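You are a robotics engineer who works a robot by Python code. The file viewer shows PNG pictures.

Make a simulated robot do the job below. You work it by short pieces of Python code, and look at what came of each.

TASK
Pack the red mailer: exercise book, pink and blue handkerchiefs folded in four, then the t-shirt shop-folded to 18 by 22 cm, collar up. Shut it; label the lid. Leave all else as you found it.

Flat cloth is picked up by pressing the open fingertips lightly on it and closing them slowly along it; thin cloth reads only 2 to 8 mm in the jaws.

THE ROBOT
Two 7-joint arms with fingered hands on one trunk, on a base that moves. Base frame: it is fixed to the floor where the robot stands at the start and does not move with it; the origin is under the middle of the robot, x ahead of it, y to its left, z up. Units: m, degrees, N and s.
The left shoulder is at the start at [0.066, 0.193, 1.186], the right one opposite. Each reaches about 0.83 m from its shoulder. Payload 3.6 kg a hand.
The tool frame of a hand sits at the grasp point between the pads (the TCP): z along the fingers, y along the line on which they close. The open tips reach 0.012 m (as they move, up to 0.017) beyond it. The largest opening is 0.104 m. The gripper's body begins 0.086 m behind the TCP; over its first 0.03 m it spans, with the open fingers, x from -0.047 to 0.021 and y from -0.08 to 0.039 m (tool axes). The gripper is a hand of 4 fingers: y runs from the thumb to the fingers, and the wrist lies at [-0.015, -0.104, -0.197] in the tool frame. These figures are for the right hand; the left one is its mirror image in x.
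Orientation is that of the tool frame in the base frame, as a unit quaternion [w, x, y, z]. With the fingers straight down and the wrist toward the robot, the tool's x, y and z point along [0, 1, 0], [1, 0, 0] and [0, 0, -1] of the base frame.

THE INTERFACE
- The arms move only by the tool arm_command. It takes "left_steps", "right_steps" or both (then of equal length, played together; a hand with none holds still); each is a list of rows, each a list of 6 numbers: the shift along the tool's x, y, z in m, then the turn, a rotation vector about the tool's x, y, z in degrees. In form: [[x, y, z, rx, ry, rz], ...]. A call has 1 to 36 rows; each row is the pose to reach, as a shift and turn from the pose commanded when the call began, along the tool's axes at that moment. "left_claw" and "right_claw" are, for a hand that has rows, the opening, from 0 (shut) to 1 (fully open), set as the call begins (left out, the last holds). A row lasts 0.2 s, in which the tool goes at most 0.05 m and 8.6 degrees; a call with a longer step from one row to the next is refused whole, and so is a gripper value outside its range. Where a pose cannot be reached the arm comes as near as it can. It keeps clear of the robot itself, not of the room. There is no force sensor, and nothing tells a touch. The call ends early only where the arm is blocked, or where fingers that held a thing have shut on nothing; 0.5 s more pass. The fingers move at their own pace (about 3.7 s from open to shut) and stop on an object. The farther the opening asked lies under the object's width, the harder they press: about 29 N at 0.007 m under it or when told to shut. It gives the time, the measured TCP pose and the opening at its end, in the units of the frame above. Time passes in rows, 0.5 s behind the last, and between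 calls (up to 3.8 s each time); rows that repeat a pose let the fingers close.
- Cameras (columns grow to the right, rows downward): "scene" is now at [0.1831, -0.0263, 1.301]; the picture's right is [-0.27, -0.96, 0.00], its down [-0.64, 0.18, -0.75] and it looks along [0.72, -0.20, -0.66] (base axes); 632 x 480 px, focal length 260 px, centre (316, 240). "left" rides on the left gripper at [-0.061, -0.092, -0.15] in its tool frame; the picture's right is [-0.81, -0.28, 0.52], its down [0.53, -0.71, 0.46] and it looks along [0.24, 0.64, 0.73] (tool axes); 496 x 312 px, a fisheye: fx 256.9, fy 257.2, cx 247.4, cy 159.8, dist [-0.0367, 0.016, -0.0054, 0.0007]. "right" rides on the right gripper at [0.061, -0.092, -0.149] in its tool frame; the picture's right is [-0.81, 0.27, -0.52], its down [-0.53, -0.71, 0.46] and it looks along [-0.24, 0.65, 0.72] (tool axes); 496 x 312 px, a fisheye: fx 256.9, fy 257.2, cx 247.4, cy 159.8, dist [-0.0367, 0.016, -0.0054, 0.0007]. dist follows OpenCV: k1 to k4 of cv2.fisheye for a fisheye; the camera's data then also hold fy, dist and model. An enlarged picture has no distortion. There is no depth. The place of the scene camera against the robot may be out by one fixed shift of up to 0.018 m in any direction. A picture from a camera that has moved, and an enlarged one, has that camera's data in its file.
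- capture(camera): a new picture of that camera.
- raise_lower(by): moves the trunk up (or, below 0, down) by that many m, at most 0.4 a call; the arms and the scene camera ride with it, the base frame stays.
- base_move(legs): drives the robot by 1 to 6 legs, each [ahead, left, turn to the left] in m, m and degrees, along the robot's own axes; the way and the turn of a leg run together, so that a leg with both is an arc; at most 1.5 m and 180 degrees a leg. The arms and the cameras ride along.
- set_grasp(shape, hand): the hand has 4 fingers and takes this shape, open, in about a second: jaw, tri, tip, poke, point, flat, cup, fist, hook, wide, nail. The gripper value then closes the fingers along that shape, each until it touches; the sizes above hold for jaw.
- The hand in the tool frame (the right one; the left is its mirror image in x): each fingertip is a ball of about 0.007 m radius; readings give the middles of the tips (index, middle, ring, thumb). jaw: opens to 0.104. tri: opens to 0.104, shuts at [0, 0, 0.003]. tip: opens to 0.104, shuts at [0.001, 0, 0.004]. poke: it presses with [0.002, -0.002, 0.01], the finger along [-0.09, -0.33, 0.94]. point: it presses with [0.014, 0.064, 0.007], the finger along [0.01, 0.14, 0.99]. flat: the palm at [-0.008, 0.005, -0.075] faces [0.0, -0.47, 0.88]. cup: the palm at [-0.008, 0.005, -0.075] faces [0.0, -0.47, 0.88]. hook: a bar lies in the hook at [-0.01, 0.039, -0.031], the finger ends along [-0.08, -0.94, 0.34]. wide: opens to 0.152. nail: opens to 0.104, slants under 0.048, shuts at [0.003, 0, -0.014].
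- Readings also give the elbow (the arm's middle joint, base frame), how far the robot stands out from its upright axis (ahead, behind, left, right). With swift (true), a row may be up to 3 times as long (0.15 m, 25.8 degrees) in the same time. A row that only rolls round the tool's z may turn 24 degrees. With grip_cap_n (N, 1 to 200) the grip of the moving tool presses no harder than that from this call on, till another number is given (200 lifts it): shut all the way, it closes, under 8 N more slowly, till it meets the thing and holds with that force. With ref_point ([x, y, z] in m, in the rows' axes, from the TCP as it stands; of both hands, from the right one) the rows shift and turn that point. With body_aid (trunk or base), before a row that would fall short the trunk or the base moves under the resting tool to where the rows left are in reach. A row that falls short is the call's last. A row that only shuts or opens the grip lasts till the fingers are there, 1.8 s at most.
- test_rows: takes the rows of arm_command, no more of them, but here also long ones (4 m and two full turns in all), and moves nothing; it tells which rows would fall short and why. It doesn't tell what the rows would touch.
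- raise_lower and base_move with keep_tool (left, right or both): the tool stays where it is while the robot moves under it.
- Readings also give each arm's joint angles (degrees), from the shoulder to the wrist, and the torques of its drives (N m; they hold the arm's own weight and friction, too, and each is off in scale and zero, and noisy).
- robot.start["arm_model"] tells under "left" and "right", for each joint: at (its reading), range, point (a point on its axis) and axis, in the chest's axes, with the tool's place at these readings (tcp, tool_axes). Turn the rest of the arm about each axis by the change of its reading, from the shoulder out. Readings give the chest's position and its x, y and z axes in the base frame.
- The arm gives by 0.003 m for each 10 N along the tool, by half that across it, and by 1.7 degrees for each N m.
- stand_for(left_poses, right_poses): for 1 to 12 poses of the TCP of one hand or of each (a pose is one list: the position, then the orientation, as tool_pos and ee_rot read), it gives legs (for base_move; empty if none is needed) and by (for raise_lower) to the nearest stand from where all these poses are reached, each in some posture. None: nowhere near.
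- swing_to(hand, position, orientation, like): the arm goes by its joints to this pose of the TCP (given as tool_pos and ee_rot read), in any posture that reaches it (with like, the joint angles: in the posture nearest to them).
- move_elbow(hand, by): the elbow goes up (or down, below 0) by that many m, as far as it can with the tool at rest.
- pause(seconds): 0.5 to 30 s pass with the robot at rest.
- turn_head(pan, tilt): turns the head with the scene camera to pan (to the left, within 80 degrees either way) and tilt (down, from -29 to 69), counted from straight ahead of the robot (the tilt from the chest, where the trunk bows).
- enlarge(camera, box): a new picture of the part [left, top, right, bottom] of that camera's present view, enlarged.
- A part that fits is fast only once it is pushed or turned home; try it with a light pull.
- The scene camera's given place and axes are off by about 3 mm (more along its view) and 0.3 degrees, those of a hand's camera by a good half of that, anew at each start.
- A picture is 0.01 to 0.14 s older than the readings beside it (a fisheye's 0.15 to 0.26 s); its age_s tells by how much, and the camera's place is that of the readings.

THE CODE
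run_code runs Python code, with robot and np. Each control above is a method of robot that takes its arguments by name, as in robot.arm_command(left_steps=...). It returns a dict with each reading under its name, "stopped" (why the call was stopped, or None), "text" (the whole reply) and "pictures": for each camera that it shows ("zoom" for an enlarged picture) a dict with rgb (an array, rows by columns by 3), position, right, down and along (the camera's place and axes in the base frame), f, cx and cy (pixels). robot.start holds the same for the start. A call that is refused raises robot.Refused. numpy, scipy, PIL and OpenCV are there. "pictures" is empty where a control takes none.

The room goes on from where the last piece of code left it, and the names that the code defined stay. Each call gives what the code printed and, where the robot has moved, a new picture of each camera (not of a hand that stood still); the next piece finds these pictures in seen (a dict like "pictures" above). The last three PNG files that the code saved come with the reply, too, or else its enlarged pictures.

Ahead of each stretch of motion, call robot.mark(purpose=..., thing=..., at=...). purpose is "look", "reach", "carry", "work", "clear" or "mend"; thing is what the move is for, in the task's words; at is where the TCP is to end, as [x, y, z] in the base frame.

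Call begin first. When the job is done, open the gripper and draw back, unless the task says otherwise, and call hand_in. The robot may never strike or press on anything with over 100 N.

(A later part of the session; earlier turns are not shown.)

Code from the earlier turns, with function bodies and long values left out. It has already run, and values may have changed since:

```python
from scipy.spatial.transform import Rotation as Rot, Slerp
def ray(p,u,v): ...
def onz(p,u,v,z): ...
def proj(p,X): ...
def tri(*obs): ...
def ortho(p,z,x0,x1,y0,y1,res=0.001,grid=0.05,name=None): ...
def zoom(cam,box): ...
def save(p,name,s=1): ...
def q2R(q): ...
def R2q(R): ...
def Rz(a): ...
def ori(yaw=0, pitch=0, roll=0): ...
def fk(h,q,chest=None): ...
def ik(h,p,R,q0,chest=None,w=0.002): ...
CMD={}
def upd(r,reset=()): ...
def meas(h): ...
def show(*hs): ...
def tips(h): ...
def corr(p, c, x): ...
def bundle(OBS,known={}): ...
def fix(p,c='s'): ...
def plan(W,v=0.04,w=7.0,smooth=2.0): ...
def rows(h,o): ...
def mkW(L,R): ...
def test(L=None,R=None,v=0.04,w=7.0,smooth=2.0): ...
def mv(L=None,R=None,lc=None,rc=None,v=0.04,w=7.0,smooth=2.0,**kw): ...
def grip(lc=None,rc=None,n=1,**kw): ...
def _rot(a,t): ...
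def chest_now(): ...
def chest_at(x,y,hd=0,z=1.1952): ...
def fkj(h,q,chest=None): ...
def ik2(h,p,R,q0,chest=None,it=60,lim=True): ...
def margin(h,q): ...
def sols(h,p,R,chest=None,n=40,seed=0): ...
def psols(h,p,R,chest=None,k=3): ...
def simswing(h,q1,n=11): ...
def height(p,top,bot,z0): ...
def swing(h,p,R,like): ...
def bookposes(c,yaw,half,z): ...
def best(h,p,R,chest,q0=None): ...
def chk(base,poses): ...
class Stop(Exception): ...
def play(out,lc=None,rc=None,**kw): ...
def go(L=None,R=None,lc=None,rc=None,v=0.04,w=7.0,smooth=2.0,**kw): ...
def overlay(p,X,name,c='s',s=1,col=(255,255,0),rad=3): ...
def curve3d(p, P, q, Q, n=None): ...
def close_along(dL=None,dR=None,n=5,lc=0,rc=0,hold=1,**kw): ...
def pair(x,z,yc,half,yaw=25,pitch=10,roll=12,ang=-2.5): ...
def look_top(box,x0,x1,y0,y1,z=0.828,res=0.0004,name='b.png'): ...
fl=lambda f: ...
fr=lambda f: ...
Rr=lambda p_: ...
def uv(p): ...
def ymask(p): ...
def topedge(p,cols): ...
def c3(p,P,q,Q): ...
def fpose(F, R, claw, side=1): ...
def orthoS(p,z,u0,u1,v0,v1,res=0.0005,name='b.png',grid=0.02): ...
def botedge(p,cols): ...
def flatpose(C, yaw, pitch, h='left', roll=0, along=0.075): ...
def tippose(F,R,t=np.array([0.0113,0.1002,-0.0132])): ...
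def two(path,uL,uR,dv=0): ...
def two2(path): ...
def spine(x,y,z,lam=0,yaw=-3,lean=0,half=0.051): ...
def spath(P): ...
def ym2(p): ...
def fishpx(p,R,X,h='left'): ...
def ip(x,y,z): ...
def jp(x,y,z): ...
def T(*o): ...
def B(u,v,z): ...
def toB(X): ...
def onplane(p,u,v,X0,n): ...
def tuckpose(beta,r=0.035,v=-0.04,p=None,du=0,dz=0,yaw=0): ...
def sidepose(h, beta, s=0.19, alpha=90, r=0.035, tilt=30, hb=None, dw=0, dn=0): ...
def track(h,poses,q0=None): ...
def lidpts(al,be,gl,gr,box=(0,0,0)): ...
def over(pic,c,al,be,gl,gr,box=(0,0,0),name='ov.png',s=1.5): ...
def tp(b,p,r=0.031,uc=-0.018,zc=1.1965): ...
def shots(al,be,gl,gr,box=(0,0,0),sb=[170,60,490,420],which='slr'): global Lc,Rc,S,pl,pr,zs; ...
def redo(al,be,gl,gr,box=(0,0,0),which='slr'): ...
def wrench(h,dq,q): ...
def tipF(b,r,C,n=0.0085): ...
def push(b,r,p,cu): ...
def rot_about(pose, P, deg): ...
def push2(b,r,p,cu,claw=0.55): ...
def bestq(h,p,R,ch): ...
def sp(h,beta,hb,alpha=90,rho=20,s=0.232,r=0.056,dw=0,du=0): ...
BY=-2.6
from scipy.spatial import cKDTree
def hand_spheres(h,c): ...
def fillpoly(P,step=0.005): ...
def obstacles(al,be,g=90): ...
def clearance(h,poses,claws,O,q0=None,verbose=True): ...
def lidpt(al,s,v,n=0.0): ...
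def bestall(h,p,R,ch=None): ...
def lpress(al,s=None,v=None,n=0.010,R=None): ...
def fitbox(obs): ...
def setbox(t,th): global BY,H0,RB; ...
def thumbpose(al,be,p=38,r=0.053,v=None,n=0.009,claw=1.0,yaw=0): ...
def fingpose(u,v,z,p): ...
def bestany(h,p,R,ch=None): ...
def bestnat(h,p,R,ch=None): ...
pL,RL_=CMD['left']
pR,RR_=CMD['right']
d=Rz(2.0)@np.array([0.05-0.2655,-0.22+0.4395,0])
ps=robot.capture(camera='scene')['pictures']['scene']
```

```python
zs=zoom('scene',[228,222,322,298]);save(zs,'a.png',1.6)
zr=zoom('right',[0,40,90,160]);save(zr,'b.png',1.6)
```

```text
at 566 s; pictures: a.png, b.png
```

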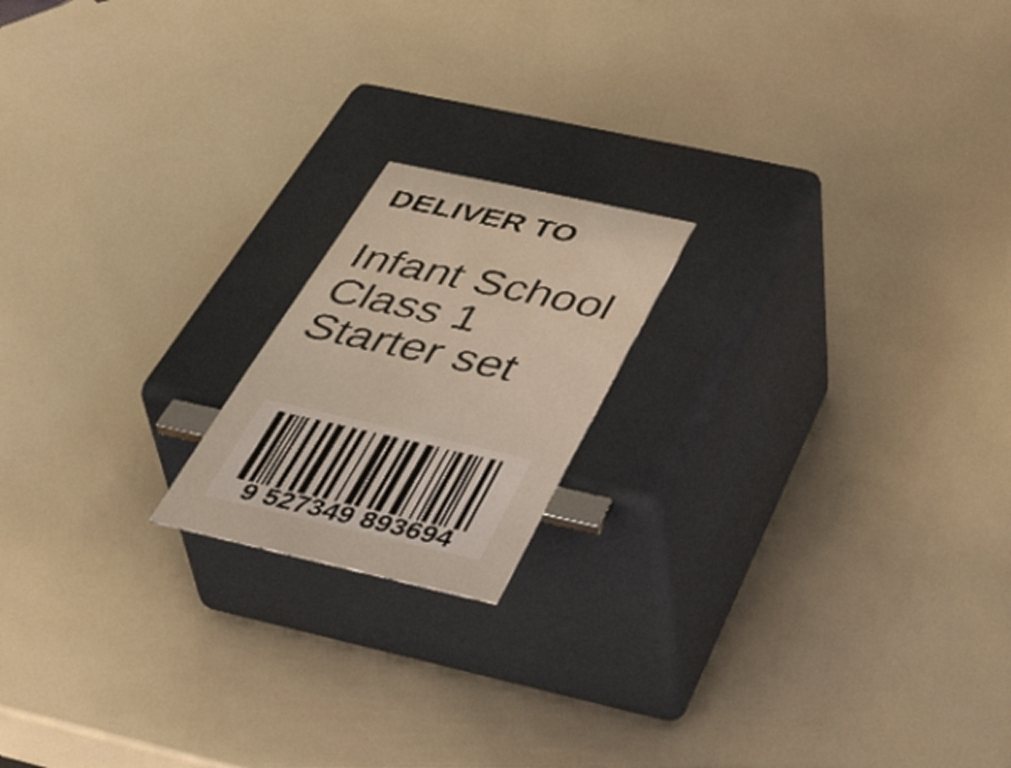

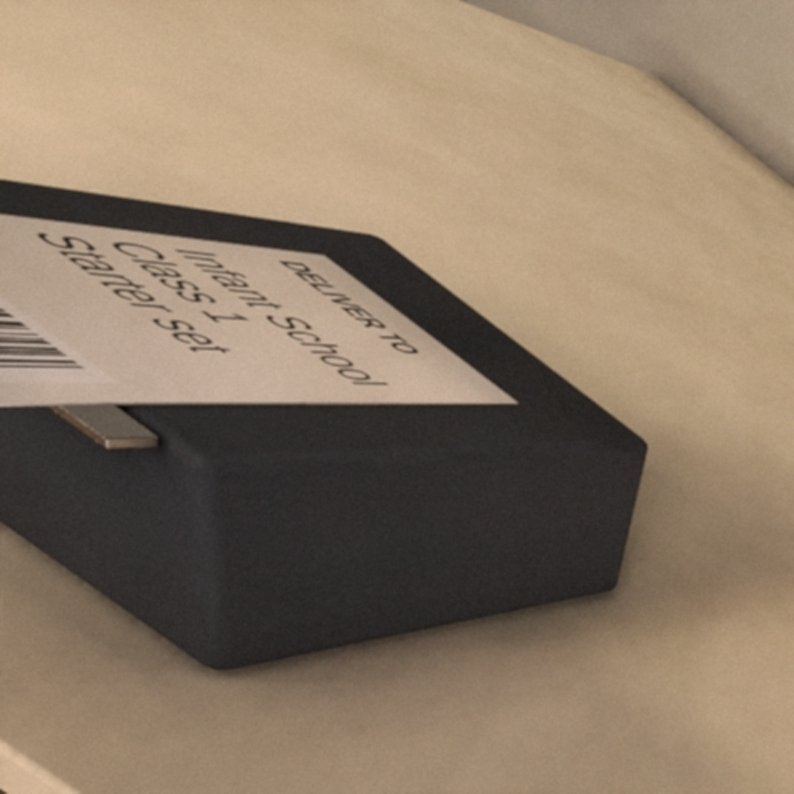

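```python
S=fix(zs,'s');Rc=fix(zr,'r');k=1/1.6
for nm,a,b in[('BR',(697,224),(518,403)),('BL',(388,162),(326,254)),('bar FR',(600,530),(108,443)),('bar BR',(611,497),(158,440)),('disp FR bot',(680,718),(220,668)),('disp BR top',(820,172),(646,443))]:
    X,e=tri((S,a[0]*k,a[1]*k),(Rc,b[0]*k,b[1]*k));print(nm,X.round(4),e)
for z in(0.897,0.899):
    print(z,[onz(S,u*k,v*k,z).round(4) for u,v in[(150,520),(497,604),(697,224),(388,162),(157,428),(600,527)]])
print('table edge',[onz(S,u*k,v*k,0.8215).round(4) for u,v in[(0,706),(230,767)]])
```

```text
BR [ 0.6348 -0.0512  0.8966] [0.0007, 0.0007]
BL [0.6396 0.0253 0.8966] [0.0001, 0.0001]
bar FR [ 0.5447 -0.058   0.8946] [0.0008, 0.0008]
bar BR [ 0.5528 -0.0576  0.8948] [0.0014, 0.0014]
disp FR bot [ 0.5533 -0.0678  0.8243] [0.0006, 0.0006]
disp BR top [ 0.6595 -0.0733  0.8951] [0.0011, 0.0011]
0.897 [array([0.5256, 0.0308, 0.897 ]), array([ 0.5212, -0.0449,  0.897 ]), array([ 0.6354, -0.0512,  0.897 ]), array([0.6394, 0.0251, 0.897 ]), array([0.5492, 0.0405, 0.897 ]), array([ 0.5446, -0.0583,  0.897 ])]
0.899 [array([0.5241, 0.0297, 0.899 ]), array([ 0.5197, -0.0457,  0.899 ]), array([ 0.6334, -0.0519,  0.899 ]), array([0.6373, 0.024 , 0.899 ]), array([0.5476, 0.0393, 0.899 ]), array([ 0.543, -0.059,  0.899])]
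table edge [array([0.5243, 0.0826, 0.8215]), array([0.5209, 0.0255, 0.8215])]
at 566 s; pictures: none, as the robot has not moved
```

```python
LE=np.array([0.5234,-0.007,0.8968]);LY=-3.2;RLb=Rz(LY)
def lab(d,dz=0,p=89,dy=0):
    R=ori(LY,p,0);return (LE+RLb@np.array([d,dy,dz])-0.0035*R[:,2],R)
W=[(np.array([0.56,-0.06,1.01]),ori(-10,50,0)),(np.array([0.475,-0.008,0.95]),ori(LY,75,0)),lab(-0.045,0.003),lab(-0.022)]
out=plan({'left':W},[0.045,0.04,0.03,0.015],8,1.5)
O={'disp':obstacles(0,90)['disp'],'edge':cKDTree(np.array([(0.519+0.052*y+dx,y,0.8215) for y in np.arange(-0.4,0.3,0.01) for dx in(0,0.02,0.04,0.06)]))}
clearance('left',out['left'],0.3,O)
txt=robot.test_rows(left_steps=rows('left',out['left']))['text'];print(txt[:200]);assert 'every row' in txt
robot.mark(purpose='reach',thing='label',at=[float(a) for a in W[-1][0]])
play(out,lc=0.3);show()
zl=zoom('left',[180,120,400,312]);save(zl,'a.png',1.6);zs=zoom('scene',[218,222,322,312]);save(zs,'b.png',1.5)
```

```text
[-0.363  0.319  1.008]  | m (34, 4, array([0.35, 0.16, 1.11]))
[-0.394  0.344  1.009]  | m (23, 4, array([0.32, 0.19, 1.1 ]))
[-0.428  0.372  1.009]  | m (14, 4, array([0.28, 0.22, 1.09]))
[-0.461  0.399  1.009]  | m (7, 4, array([0.24, 0.24, 1.09]))
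[-0.491  0.421  1.001]  | m (4, 4, array([0.21, 0.25, 1.09]))
[-0.517  0.437  0.983]  | m (6, 4, array([0.19, 0.25, 1.08]))
[-0.542  0.453  0.965]  | m (11, 4, array([0.18, 0.25, 1.07]))
[-0.56   0.465  0.945]  | m (19, 4, array([0.17, 0.24, 1.05]))
[-0.564  0.469  0.918] disp 37 | m (24, 6, array([0.18, 0.23, 1.02]))
[-0.558  0.469  0.901] disp 34 table 34 | m (21, 6, array([0.18, 0.21, 1.  ]))
[-0.546  0.469  0.898] disp 22 table 25 | m (22, 6, array([0.19, 0.2 , 0.99]))
[-0.541  0.468  0.897] disp 17 table 19 | m (22, 6, array([0.19, 0.2 , 0.99]))
every row is in reach
left fingertips at the last pose, as now bent (base frame): [[0.502, -0.013, 0.92], [0.503, 0.004, 0.92], [0.444, 0.023, 0.891], [0.5, -0.005, 0.874]]
left pos [ 0.4975 -0.0046  0.8968] err [-0.0004  0.001  -0.0001] rot err 0.3 w 0.0315 q [43.3, 55.0, -79.7, 99.4, -102.4, -93.1, 137.2] elb [0.192, 0.203, 0.994]
right pos [ 0.5565 -0.3446  0.9902] err [-0.0008  0.0012  0.0003] rot err 0.2 w 0.0955 q [82.7, 50.4, -63.9, 134.1, 20.3, -78.1, 66.0] elb [0.29, -0.649, 1.075]
t 570.7 base [0.052, -0.2214, -1.8] chest [0.097, -0.2256, 1.1953]
at 571 s; pictures: scene, left, a.png, b.png
```

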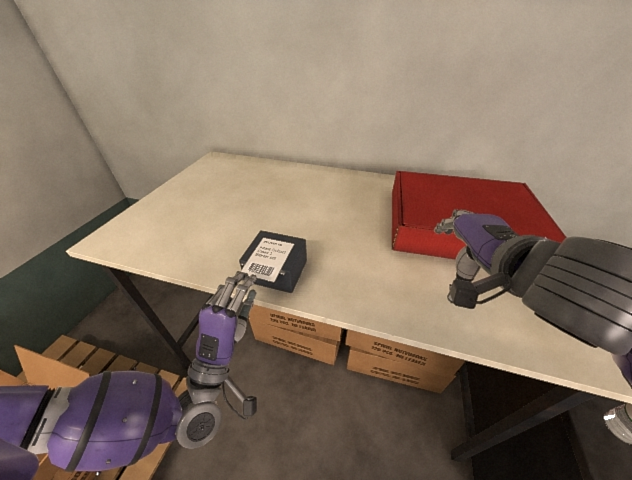

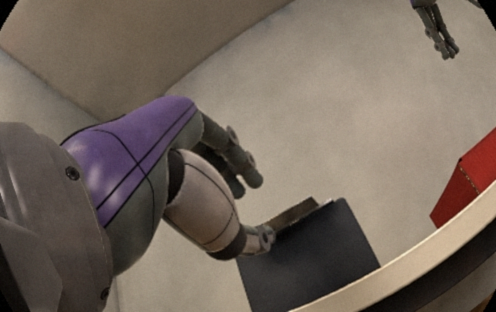

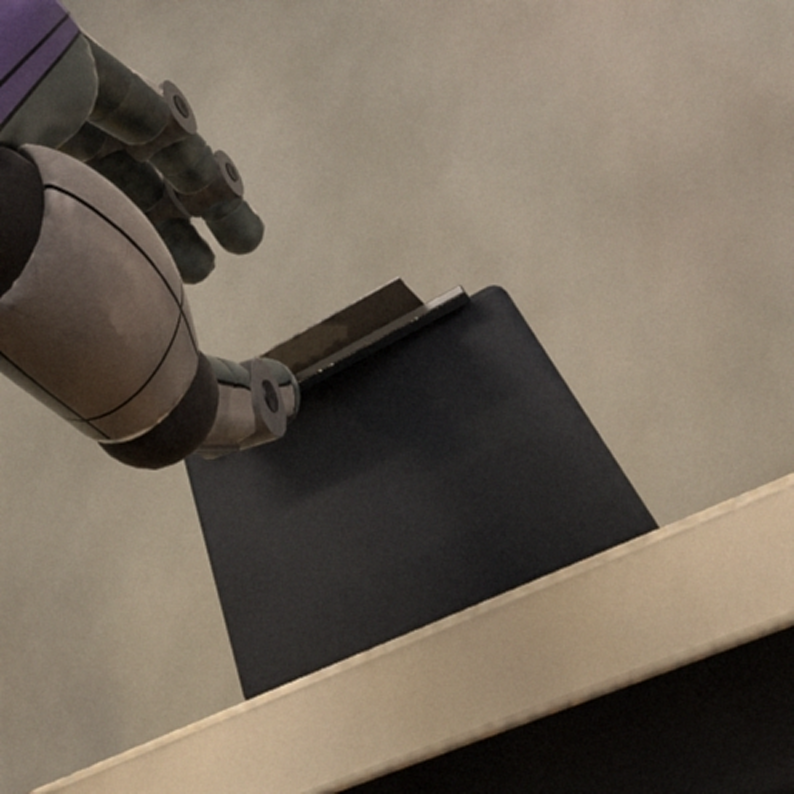

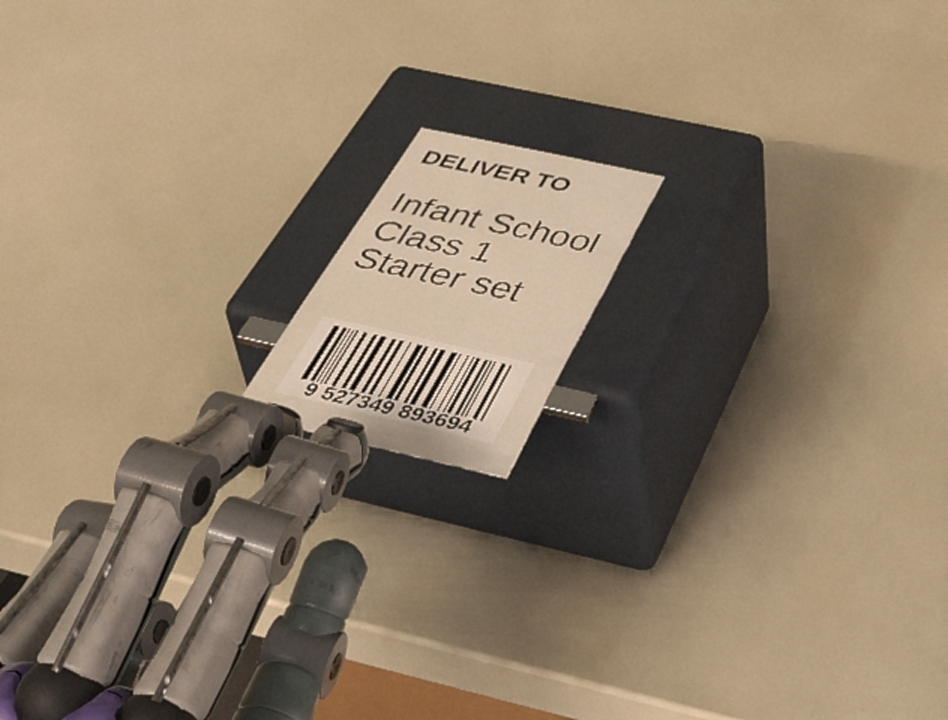

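```python
S=fix(zs,'s');Lc=fix(zl,'l')
for nm,a,b in[('label FR',(509,479),(400,278)),('bar FR top',(590,416),(461,286))]:
    X,e=tri((S,a[0]/1.5,a[1]/1.5),(Lc,b[0]/1.6,b[1]/1.6));print(nm,X.round(4),e)
print(tips('left').round(4))
# where do the fingertips appear against where they are told to be
print((proj(Lc,tips('left'))*1.6).round(),(proj(S,tips('left'))*1.5).round())
```

```text
label FR [ 0.5228 -0.045   0.8947] [0.0004, 0.0004]
bar FR top [ 0.5467 -0.0581  0.8949] [0.0003, 0.0003]
[[ 0.5018 -0.0125  0.9199]
 [ 0.5021  0.0047  0.9196]
 [ 0.444   0.0239  0.8906]
 [ 0.5005 -0.0043  0.8738]]
[[236. 233.]
 [187. 263.]
 [  4. 314.]
 [262. 395.]] [[338. 455.]
 [272. 442.]
 [108. 701.]
 [335. 571.]]
at 571 s; pictures: none, as the robot has not moved
```

```python
G=lab(0.0135,-0.0012,88)
robot.mark(purpose='reach',thing='label',at=[float(a) for a in G[0]])
go(L=[G],v=0.012,lc=0.2)
grip(lc=0,n=1,grip_cap_n=10)
show();print(tips('left').round(4))
zl=zoom('left',[180,120,400,312]);save(zl,'a.png',1.6);zs=zoom('scene',[218,212,322,302]);save(zs,'b.png',1.5)
```

```text
left pos [ 0.5325 -0.0068  0.896 ] err [-0.0009  0.0008  0.0003] rot err 0.3 w 0.0 q [46.3, 52.8, -77.9, 95.9, -100.0, -88.7, 139.0] elb [0.206, 0.195, 0.9899]
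right pos [ 0.5565 -0.3448  0.9902] err [-0.0008  0.001   0.0003] rot err 0.2 w 0.0955 q [82.7, 50.4, -63.9, 134.2, 20.3, -78.0, 66.0] elb [0.29, -0.649, 1.075]
t 574.4 base [0.052, -0.2214, -1.8] chest [0.0969, -0.2258, 1.1954]
[[ 0.5379 -0.0155  0.8996]
 [ 0.5378  0.0019  0.9   ]
 [ 0.4761  0.0219  0.8915]
 [ 0.5355 -0.0066  0.8877]]
at 575 s; pictures: scene, left, a.png, b.png
```

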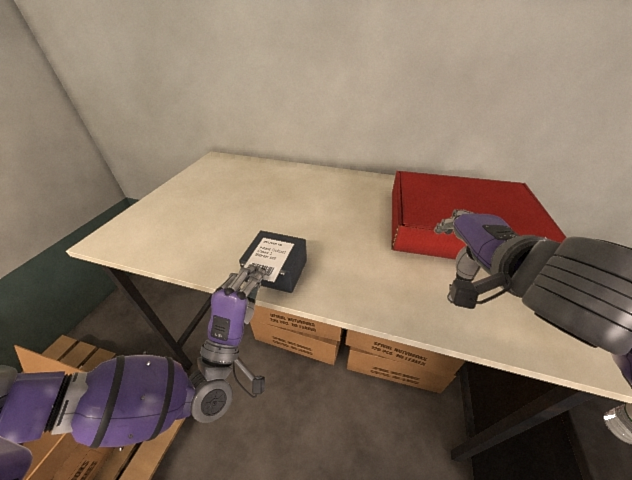

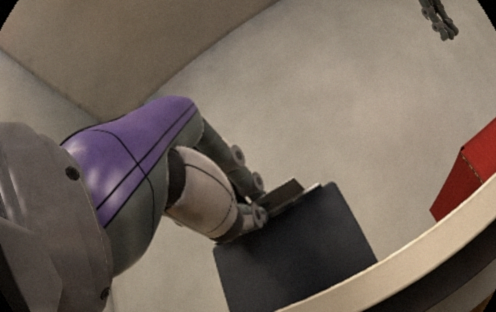

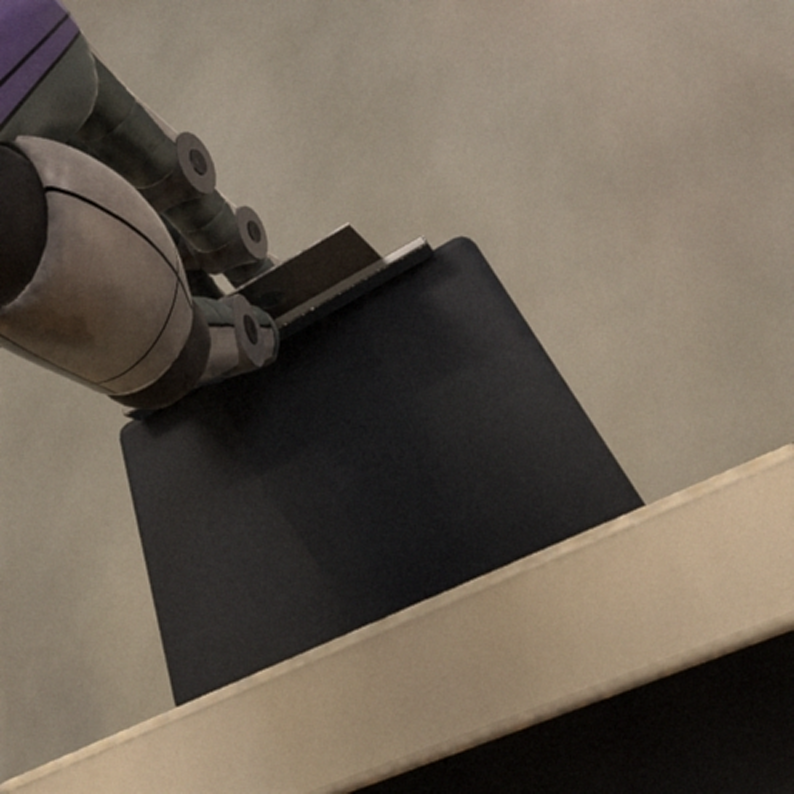

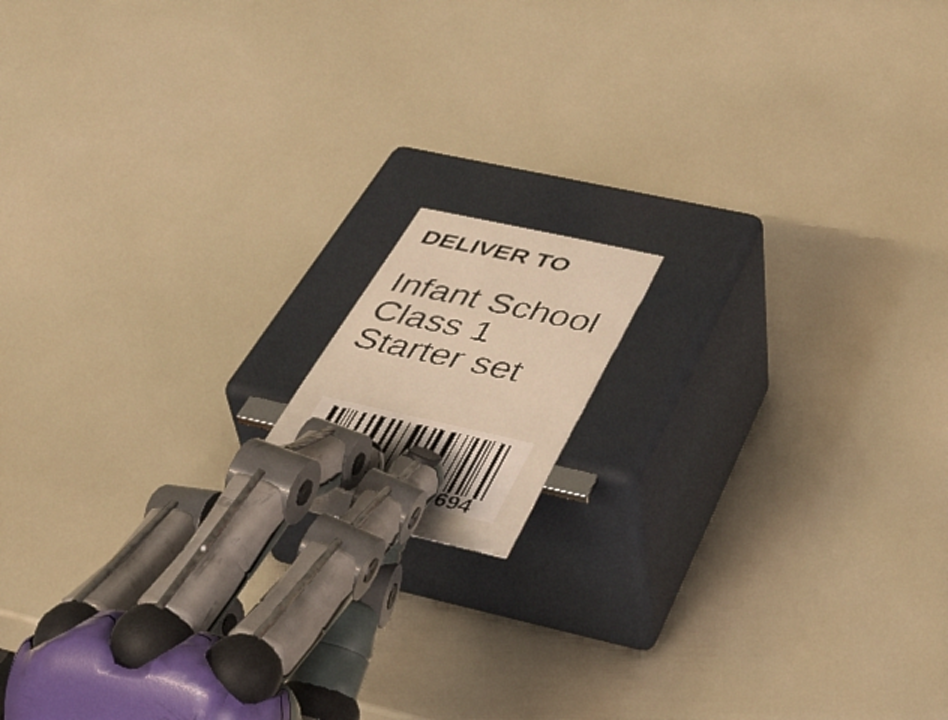

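```python
FE=LE+RLb@np.array([0.114,0,0])
def peel(deg):
    Q=RLb@Rot.from_euler('y',deg,degrees=True).as_matrix()@RLb.T
    return (FE+Q@(G[0]-FE),Q@G[1])
print(peel(14)[0],peel(14)[1][:,2])
robot.mark(purpose='work',thing='label',at=[float(a) for a in peel(16)[0]])
go(L=[peel(8),peel(16)],v=0.005,w=4,smooth=1.5)
show();print(tips('left').round(4))
zl=zoom('left',[180,120,400,312]);save(zl,'a.png',1.6);zs=zoom('scene',[218,202,322,292]);save(zs,'b.png',1.5);zr=zoom('right',[0,30,90,160]);save(zr,'c.png',1.5)
```

```text
[ 0.5362 -0.0077  0.9209] [ 0.9598 -0.0537 -0.2756]
left pos [ 0.5364 -0.0063  0.9242] err [-0.0007  0.0015 -0.0002] rot err 0.2 w 0.0 q [47.3, 64.3, -75.3, 117.1, -82.5, -75.1, 126.8] elb [0.194, 0.233, 1.039]
right pos [ 0.5565 -0.3447  0.9902] err [-0.0008  0.0011  0.0003] rot err 0.2 w 0.0955 q [82.7, 50.4, -63.9, 134.2, 20.3, -78.0, 66.0] elb [0.29, -0.649, 1.075]
t 577.1 base [0.052, -0.2214, -1.8] chest [0.097, -0.2256, 1.1953]
[[ 0.5406 -0.0143  0.9265]
 [ 0.5419  0.002   0.9267]
 [ 0.4734  0.0228  0.9397]
 [ 0.5359 -0.0069  0.917 ]]
at 578 s; pictures: scene, left, a.png, b.png, c.png
```

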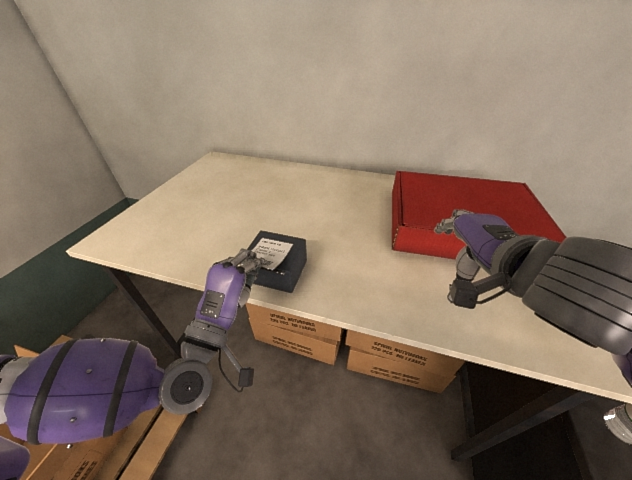

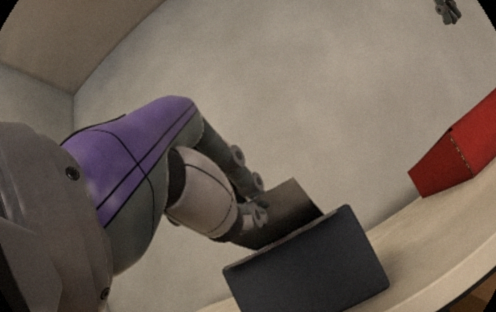

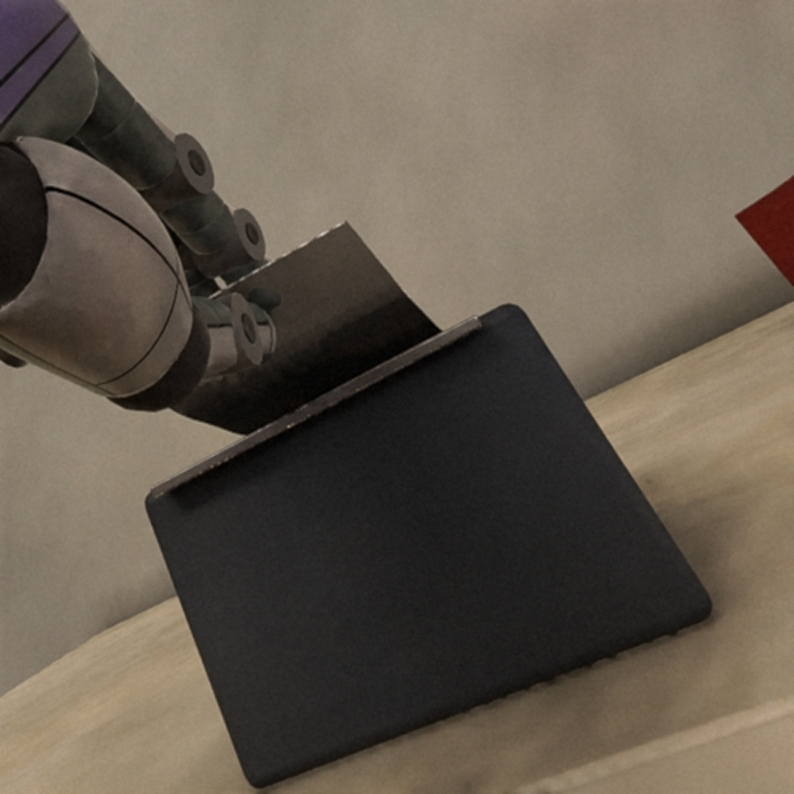

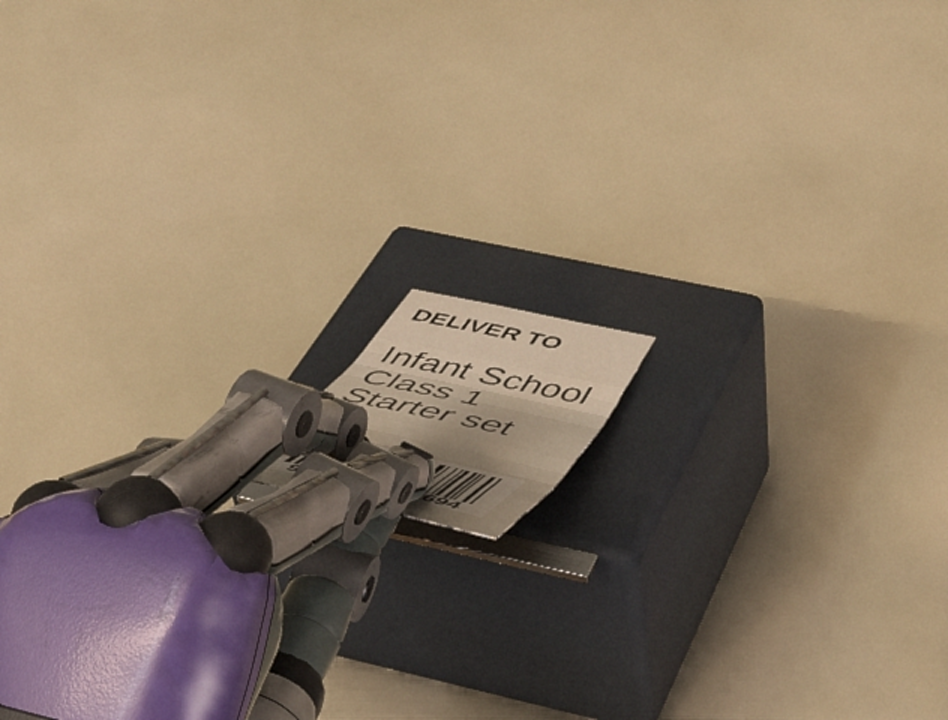

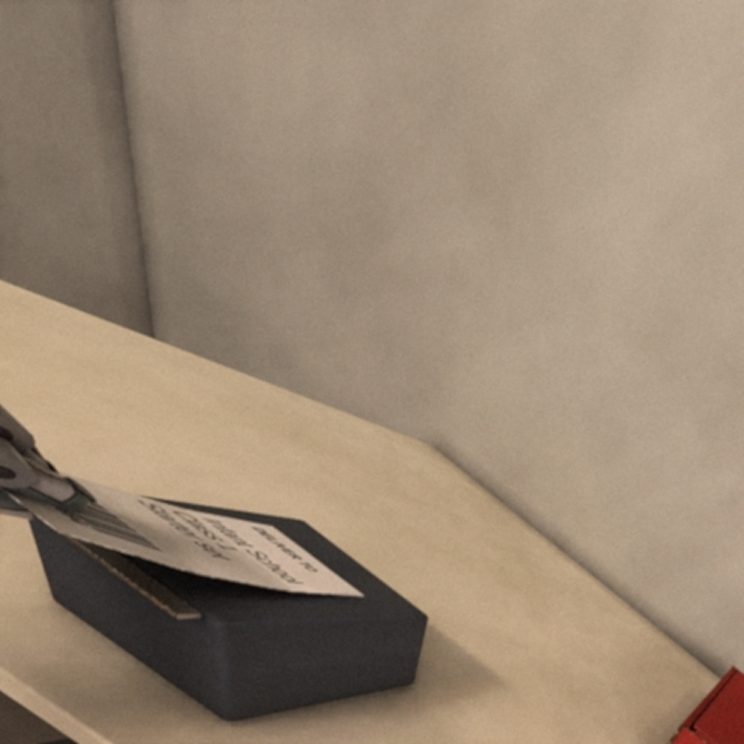

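```python
W=[peel(26),(np.array([0.565,-0.012,0.99]),ori(LY,66,0)),(np.array([0.59,-0.03,1.035]),ori(LY,76,0))]
robot.mark(purpose='carry',thing='label',at=[float(a) for a in W[-1][0]])
go(L=W,v=[0.008,0.015,0.022],w=5,smooth=2)
show();print(tips('left').round(4))
zl=zoom('left',[180,120,400,312]);save(zl,'a.png',1.6);zs=zoom('scene',[208,152,332,292]);save(zs,'b.png',1.5);zr=zoom('right',[0,0,130,160]);save(zr,'c.png',1.5)
```

```text
left pos [ 0.5889 -0.0284  1.0353] err [-0.0011  0.0016  0.0003] rot err 0.3 w 0.0 q [58.5, 64.6, -68.0, 125.8, -68.5, -67.6, 114.7] elb [0.223, 0.233, 1.058]
right pos [ 0.5566 -0.3446  0.9902] err [-0.0007  0.0012  0.0003] rot err 0.2 w 0.0955 q [82.8, 50.4, -63.8, 134.2, 20.4, -78.1, 66.0] elb [0.29, -0.649, 1.075]
t 581.1 base [0.052, -0.2214, -1.8] chest [0.0971, -0.2256, 1.195]
[[ 0.5925 -0.0388  1.0372]
 [ 0.593  -0.0207  1.0383]
 [ 0.5248  0.      1.0474]
 [ 0.5896 -0.0287  1.0277]]
at 582 s; pictures: scene, left, a.png, b.png, c.png
```

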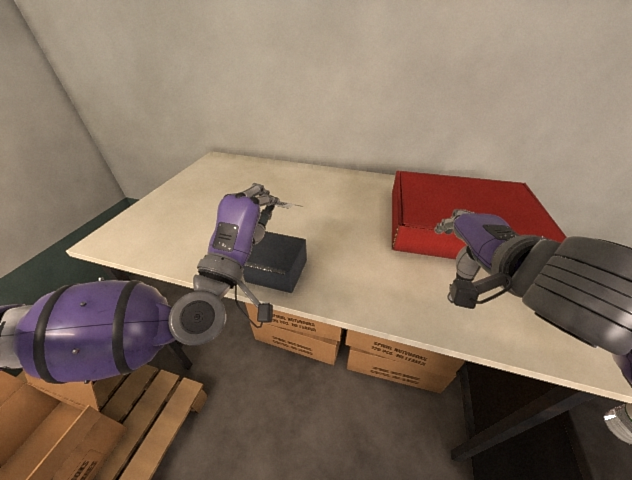

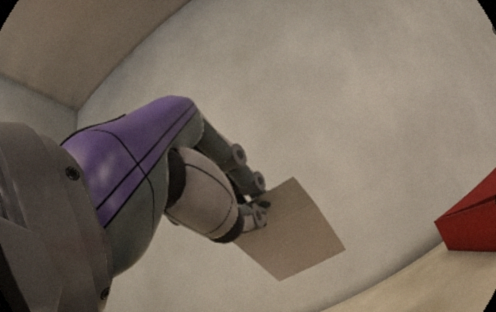

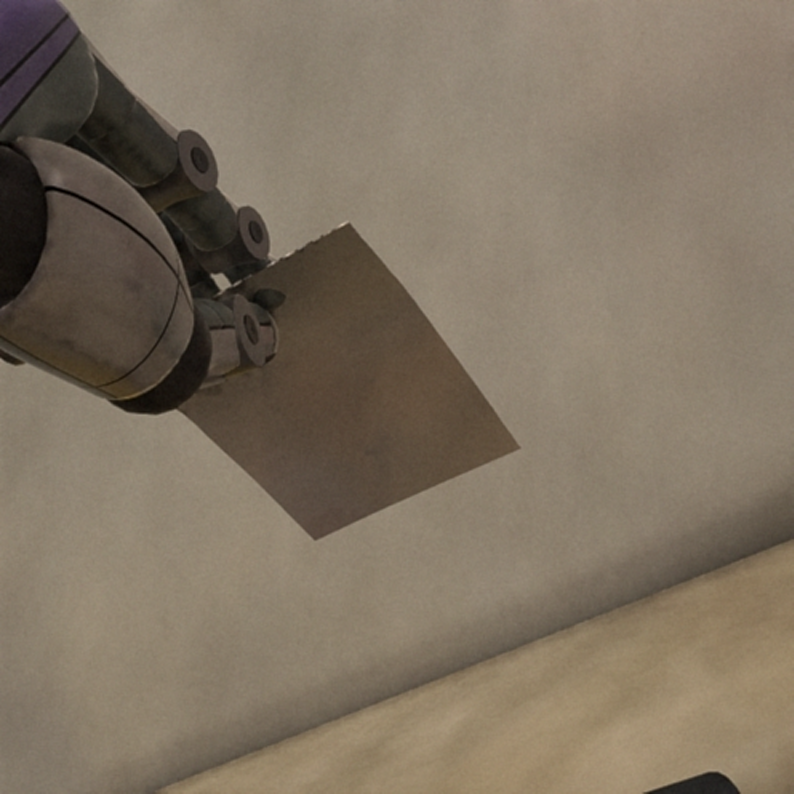

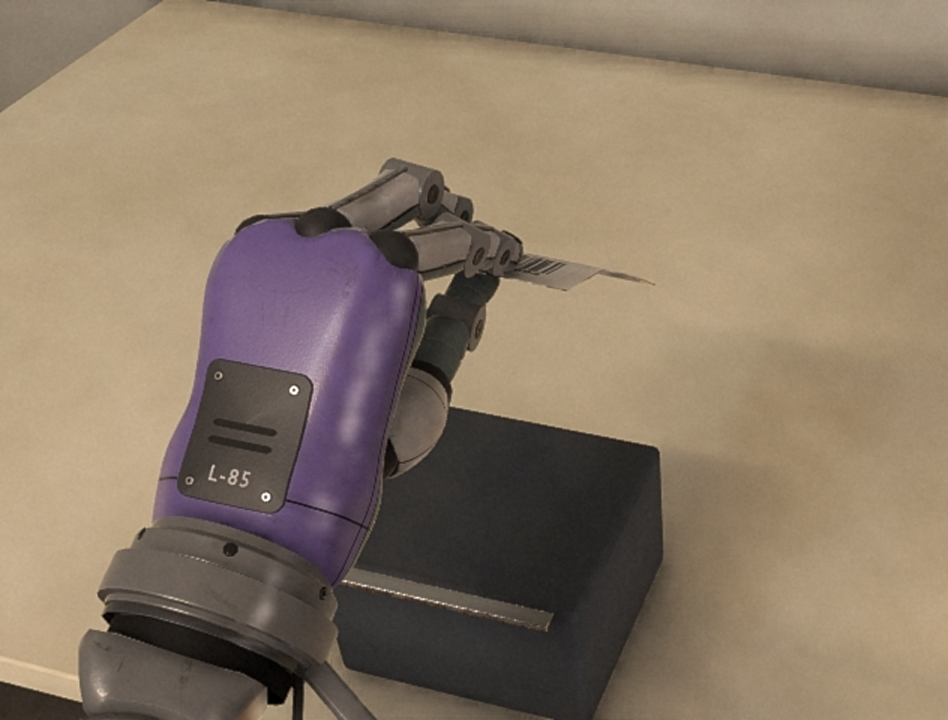

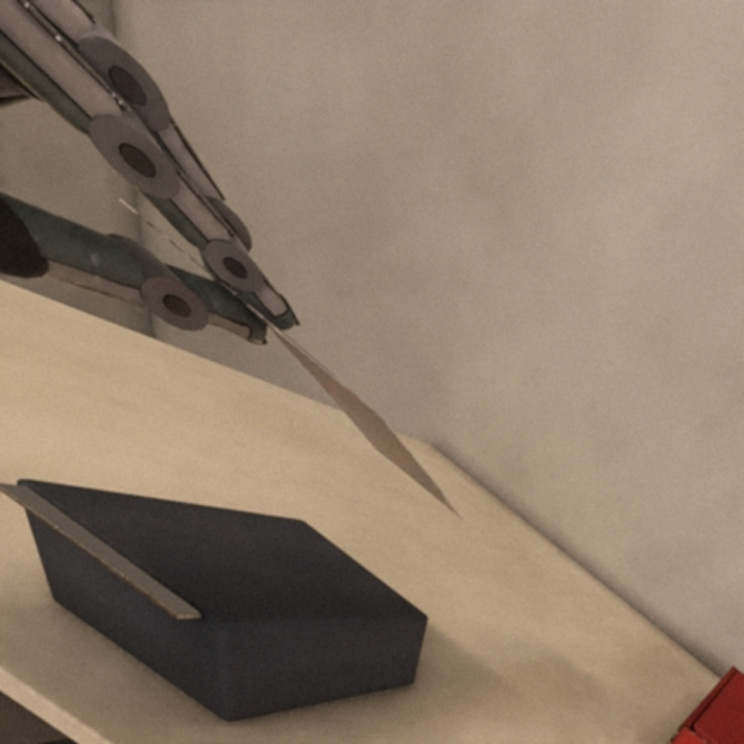

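```python
S=fix(zs,'s');Lc=fix(zl,'l');Rc=fix(zr,'r');p,R=meas('left')
Xf,e=tri((S,655/1.5,284/1.5),(Lc,520/1.6,447/1.6),(Rc,458/1.5,516/1.5));print('far R',Xf.round(4),e,(R.T@(Xf-p)).round(4),(Xf-p).round(4))
Xn,e=tri((S,566/1.5,290/1.5),(Lc,349/1.6,223/1.6));print('near R',Xn.round(4),e,(R.T@(Xn-p)).round(4))
o,d=ray(Lc,316/1.6,540/1.6);ts=np.linspace(0.1,0.4,3000);PP=o+ts[:,None]*d;i=np.argmin(np.abs(PP[:,2]-Xf[2]));print('far L',PP[i].round(4),np.linalg.norm(PP[i]-Xf),(R.T@(PP[i]-p)).round(4))
d=Rz(1.8)@np.array([0.2655-0.052,-0.44+0.2214,0])
robot.mark(purpose='carry',thing='label',at=[0.80,-0.25,1.035])
r=upd(robot.base_move(legs=[[float(d[0]),float(d[1]),0]]),('left','right'))
r=upd(robot.turn_head(pan=0,tilt=42))
show()
```

```text
far R [ 0.669  -0.0709  0.9776] [0.0015, 0.0013, 0.0013] [-0.0379 -0.0362  0.0938] [ 0.0801 -0.0425 -0.0577]
near R [ 0.5786 -0.0664  1.0366] [0.0008, 0.0008] [-0.0385 -0.0009 -0.0082]
far L [ 0.6639 -0.0008  0.9776] 0.07035163679447223 [ 0.0319 -0.0381  0.0852]
left pos [ 0.8012 -0.2424  1.0349] err [ 0.0004 -0.0004  0.    ] rot err 0.0 w 0.0 q [58.5, 64.6, -68.0, 125.7, -68.5, -67.6, 114.7] elb [0.433, 0.017, 1.057]
right pos [ 0.7711 -0.5586  0.9902] err [ 0.0003 -0.0001 -0.0001] rot err 0.0 w 0.0955 q [82.8, 50.4, -63.8, 134.2, 20.4, -78.1, 66.0] elb [0.507, -0.865, 1.075]
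t 586.6 base [0.261, -0.4408, -1.4] chest [0.3107, -0.4431, 1.195]
at 587 s; pictures: scene, right, left
```

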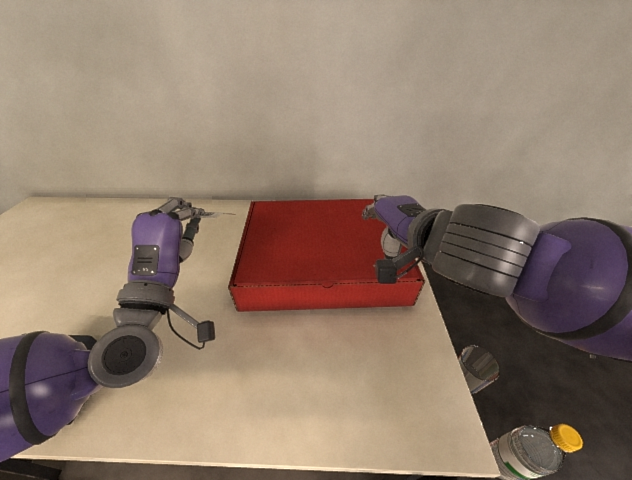

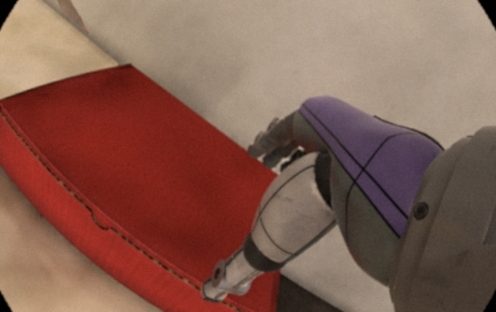

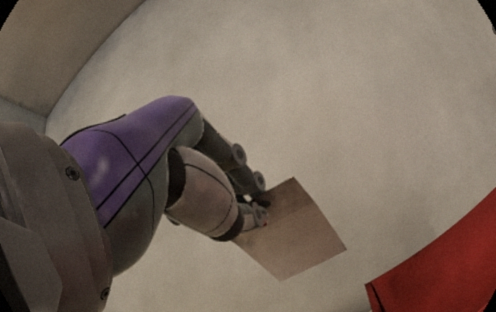

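```python
ZL=0.9115;UF=-0.087
def lay(du,h,p): return (B(UF-du,0.0,ZL+h),ori(BY,p,0))
LW=[(B(-0.19,0.12,1.03),ori(BY,71,0)),lay(0.068,0.10,66),lay(0.068,0.082,66)]
RW=[(B(-0.22,-0.17,1.0),ori(25,20,0)),(B(-0.16,-0.185,0.985),ori(42,18,0)),(B(-0.155,-0.18,0.98),ori(45,18,0))]
out=plan({'left':LW,'right':RW},[0.035,0.035,0.012],7,2)
O=obstacles(0.3,90,89)
clearance('left',out['left'][-3:]+[lay(0.075,0.06,62),lay(0.088,0.045,56),lay(0.098,0.028,50)],0,O)
txt=robot.test_rows(left_steps=rows('left',out['left']),right_steps=rows('right',out['right']))['text'];print(txt[:100]);assert 'every row' in txt
robot.mark(purpose='carry',thing='label',at=[float(a) for a in lay(0.098,0.028,50)[0]])
play(out,rc=0);show()
zs=zoom('scene',[260,180,400,300]);save(zs,'a.png',1.5);zl=zoom('left',[180,120,400,312]);save(zl,'b.png',1.5);zr=zoom('right',[20,20,260,220]);save(zr,'c.png',1.5)
```

```text
[-0.156  0.002  1.005]  | m (40, 2, array([ 0.55, -0.19,  0.97]))
[-0.155  0.     0.997]  | m (39, 2, array([ 0.55, -0.19,  0.97]))
[-0.155 -0.     0.993]  | m (39, 2, array([ 0.55, -0.19,  0.97]))
[-0.162 -0.     0.972] lid 33 tuck 39 | m (40, 2, array([ 0.54, -0.19,  0.96]))
[-0.175 -0.     0.956] lid 25 tuck 36 walls 37 | m (40, 2, array([ 0.54, -0.19,  0.96]))
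[-0.185 -0.     0.94 ] lid 14 tuck 31 walls 33 | m (40, 2, array([ 0.54, -0.19,  0.96]))
every row is in reach
left fingertips at the last pose, as now bent (base frame): [[0.892, -0.481, 0
left pos [ 0.8874 -0.4717  0.9941] err [-0.     -0.0007  0.0006] rot err 0.4 w 0.0 q [70.2, 17.3, -71.7, 96.8, -55.6, -70.9, 88.6] elb [0.553, -0.191, 0.971]
right pos [ 0.8894 -0.6513  0.9806] err [ 0.0005 -0.0004  0.0006] rot err 0.2 w 0.0263 q [92.5, 52.6, -62.6, 83.8, 97.7, -44.8, -28.1] elb [0.515, -0.873, 1.113]
t 591.4 base [0.261, -0.4408, -1.4] chest [0.3106, -0.4432, 1.1954]
at 592 s; pictures: scene, right, left, a.png, b.png, c.png
```

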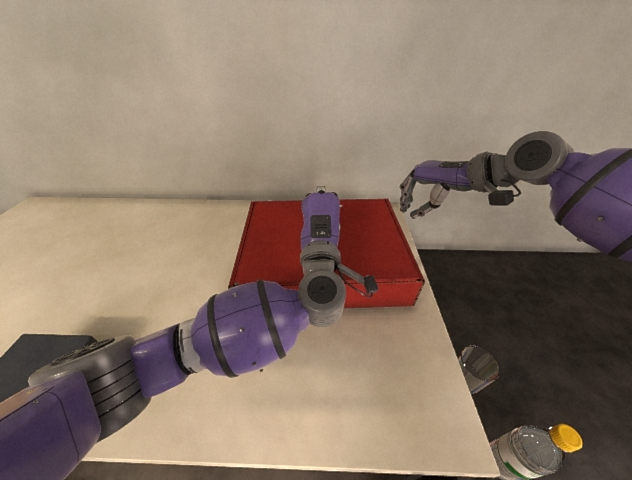

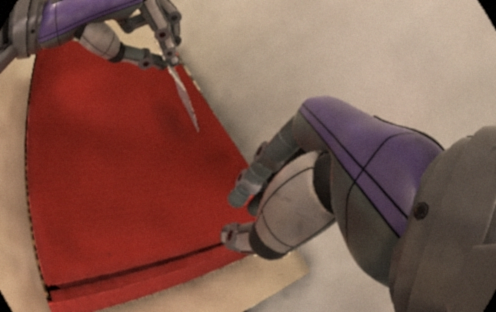

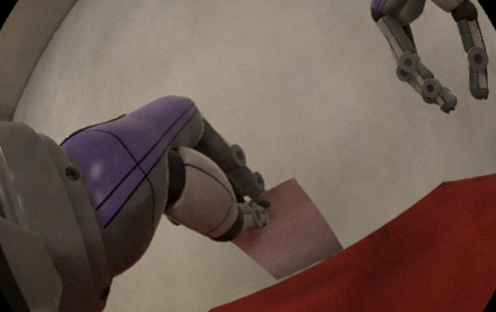

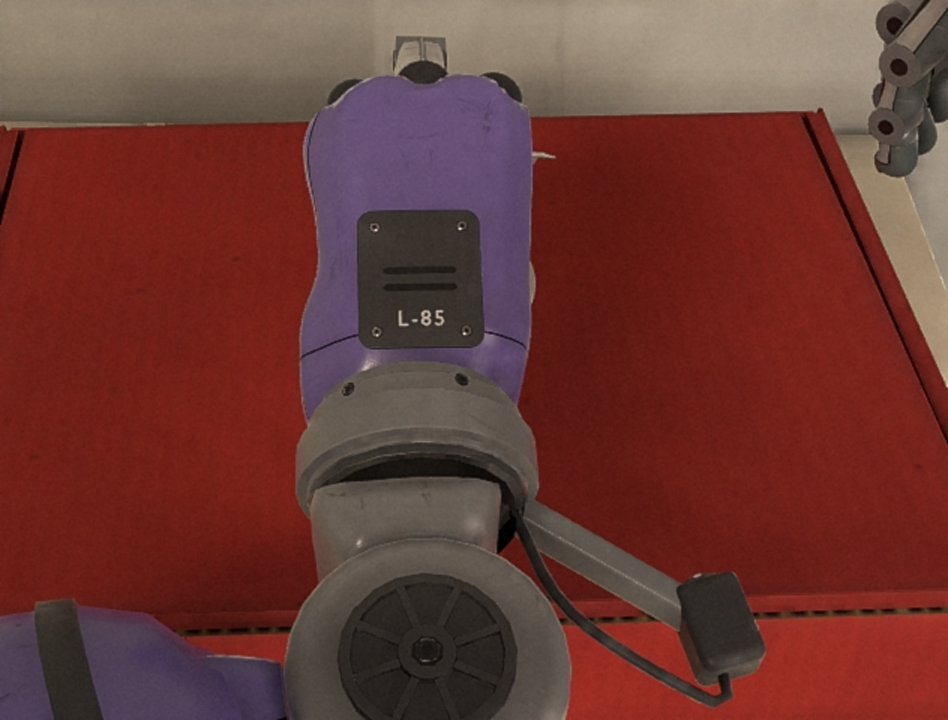

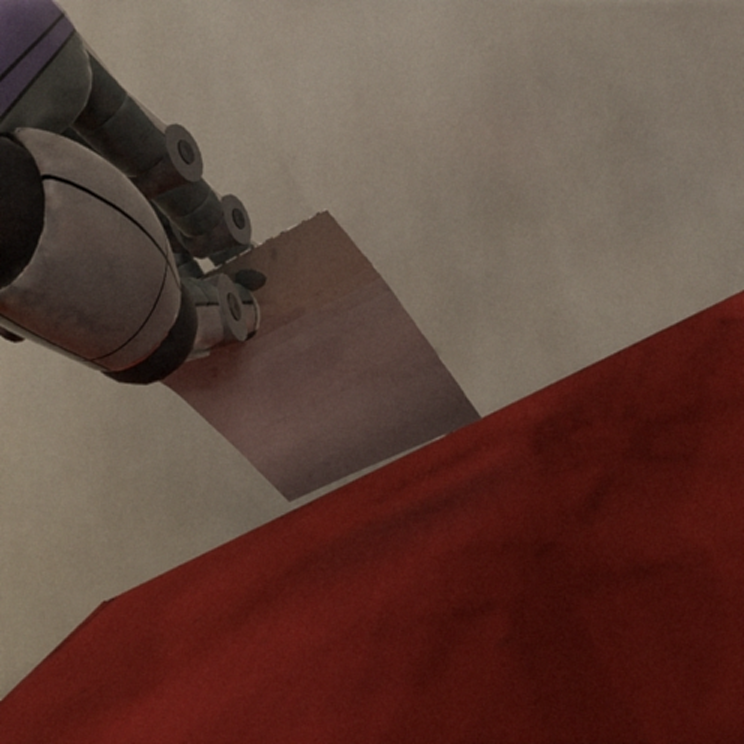

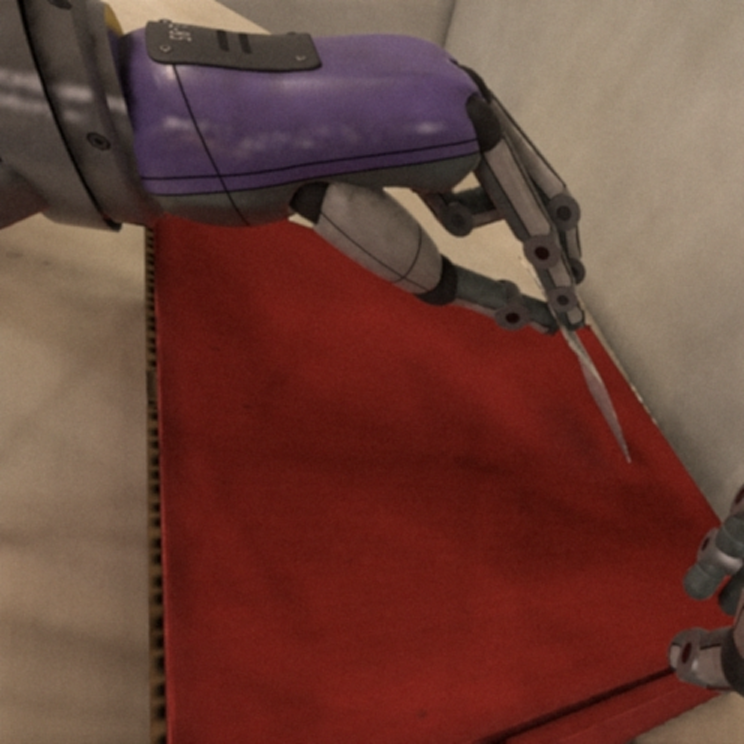

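```python
LW=[lay(0.068,0.070,66),lay(0.079,0.057,62),lay(0.091,0.041,56),lay(0.099,0.025,51)]
robot.mark(purpose='carry',thing='label',at=[float(a) for a in LW[-1][0]])
go(L=LW,v=0.009,w=4,smooth=1.5);show()
zs=zoom('scene',[260,180,400,300]);save(zs,'a.png',1.5);zl=zoom('left',[180,120,400,312]);save(zl,'b.png',1.5);zr=zoom('right',[70,40,250,190]);save(zr,'c.png',1.8)
```

```text
left pos [ 0.8567 -0.4713  0.9366] err [ 0.0003 -0.0001  0.0001] rot err 0.4 w 0.0 q [66.1, 17.9, -70.1, 102.6, -42.0, -74.3, 80.5] elb [0.537, -0.186, 0.957]
right pos [ 0.8895 -0.6513  0.9803] err [ 0.0006 -0.0004  0.0003] rot err 0.2 w 0.0 q [92.6, 52.7, -62.6, 83.9, 97.6, -44.8, -27.9] elb [0.515, -0.874, 1.113]
t 594.1 base [0.261, -0.4408, -1.4] chest [0.3109, -0.4431, 1.1949]
at 594 s; pictures: scene, right, left, a.png, b.png, c.png
```

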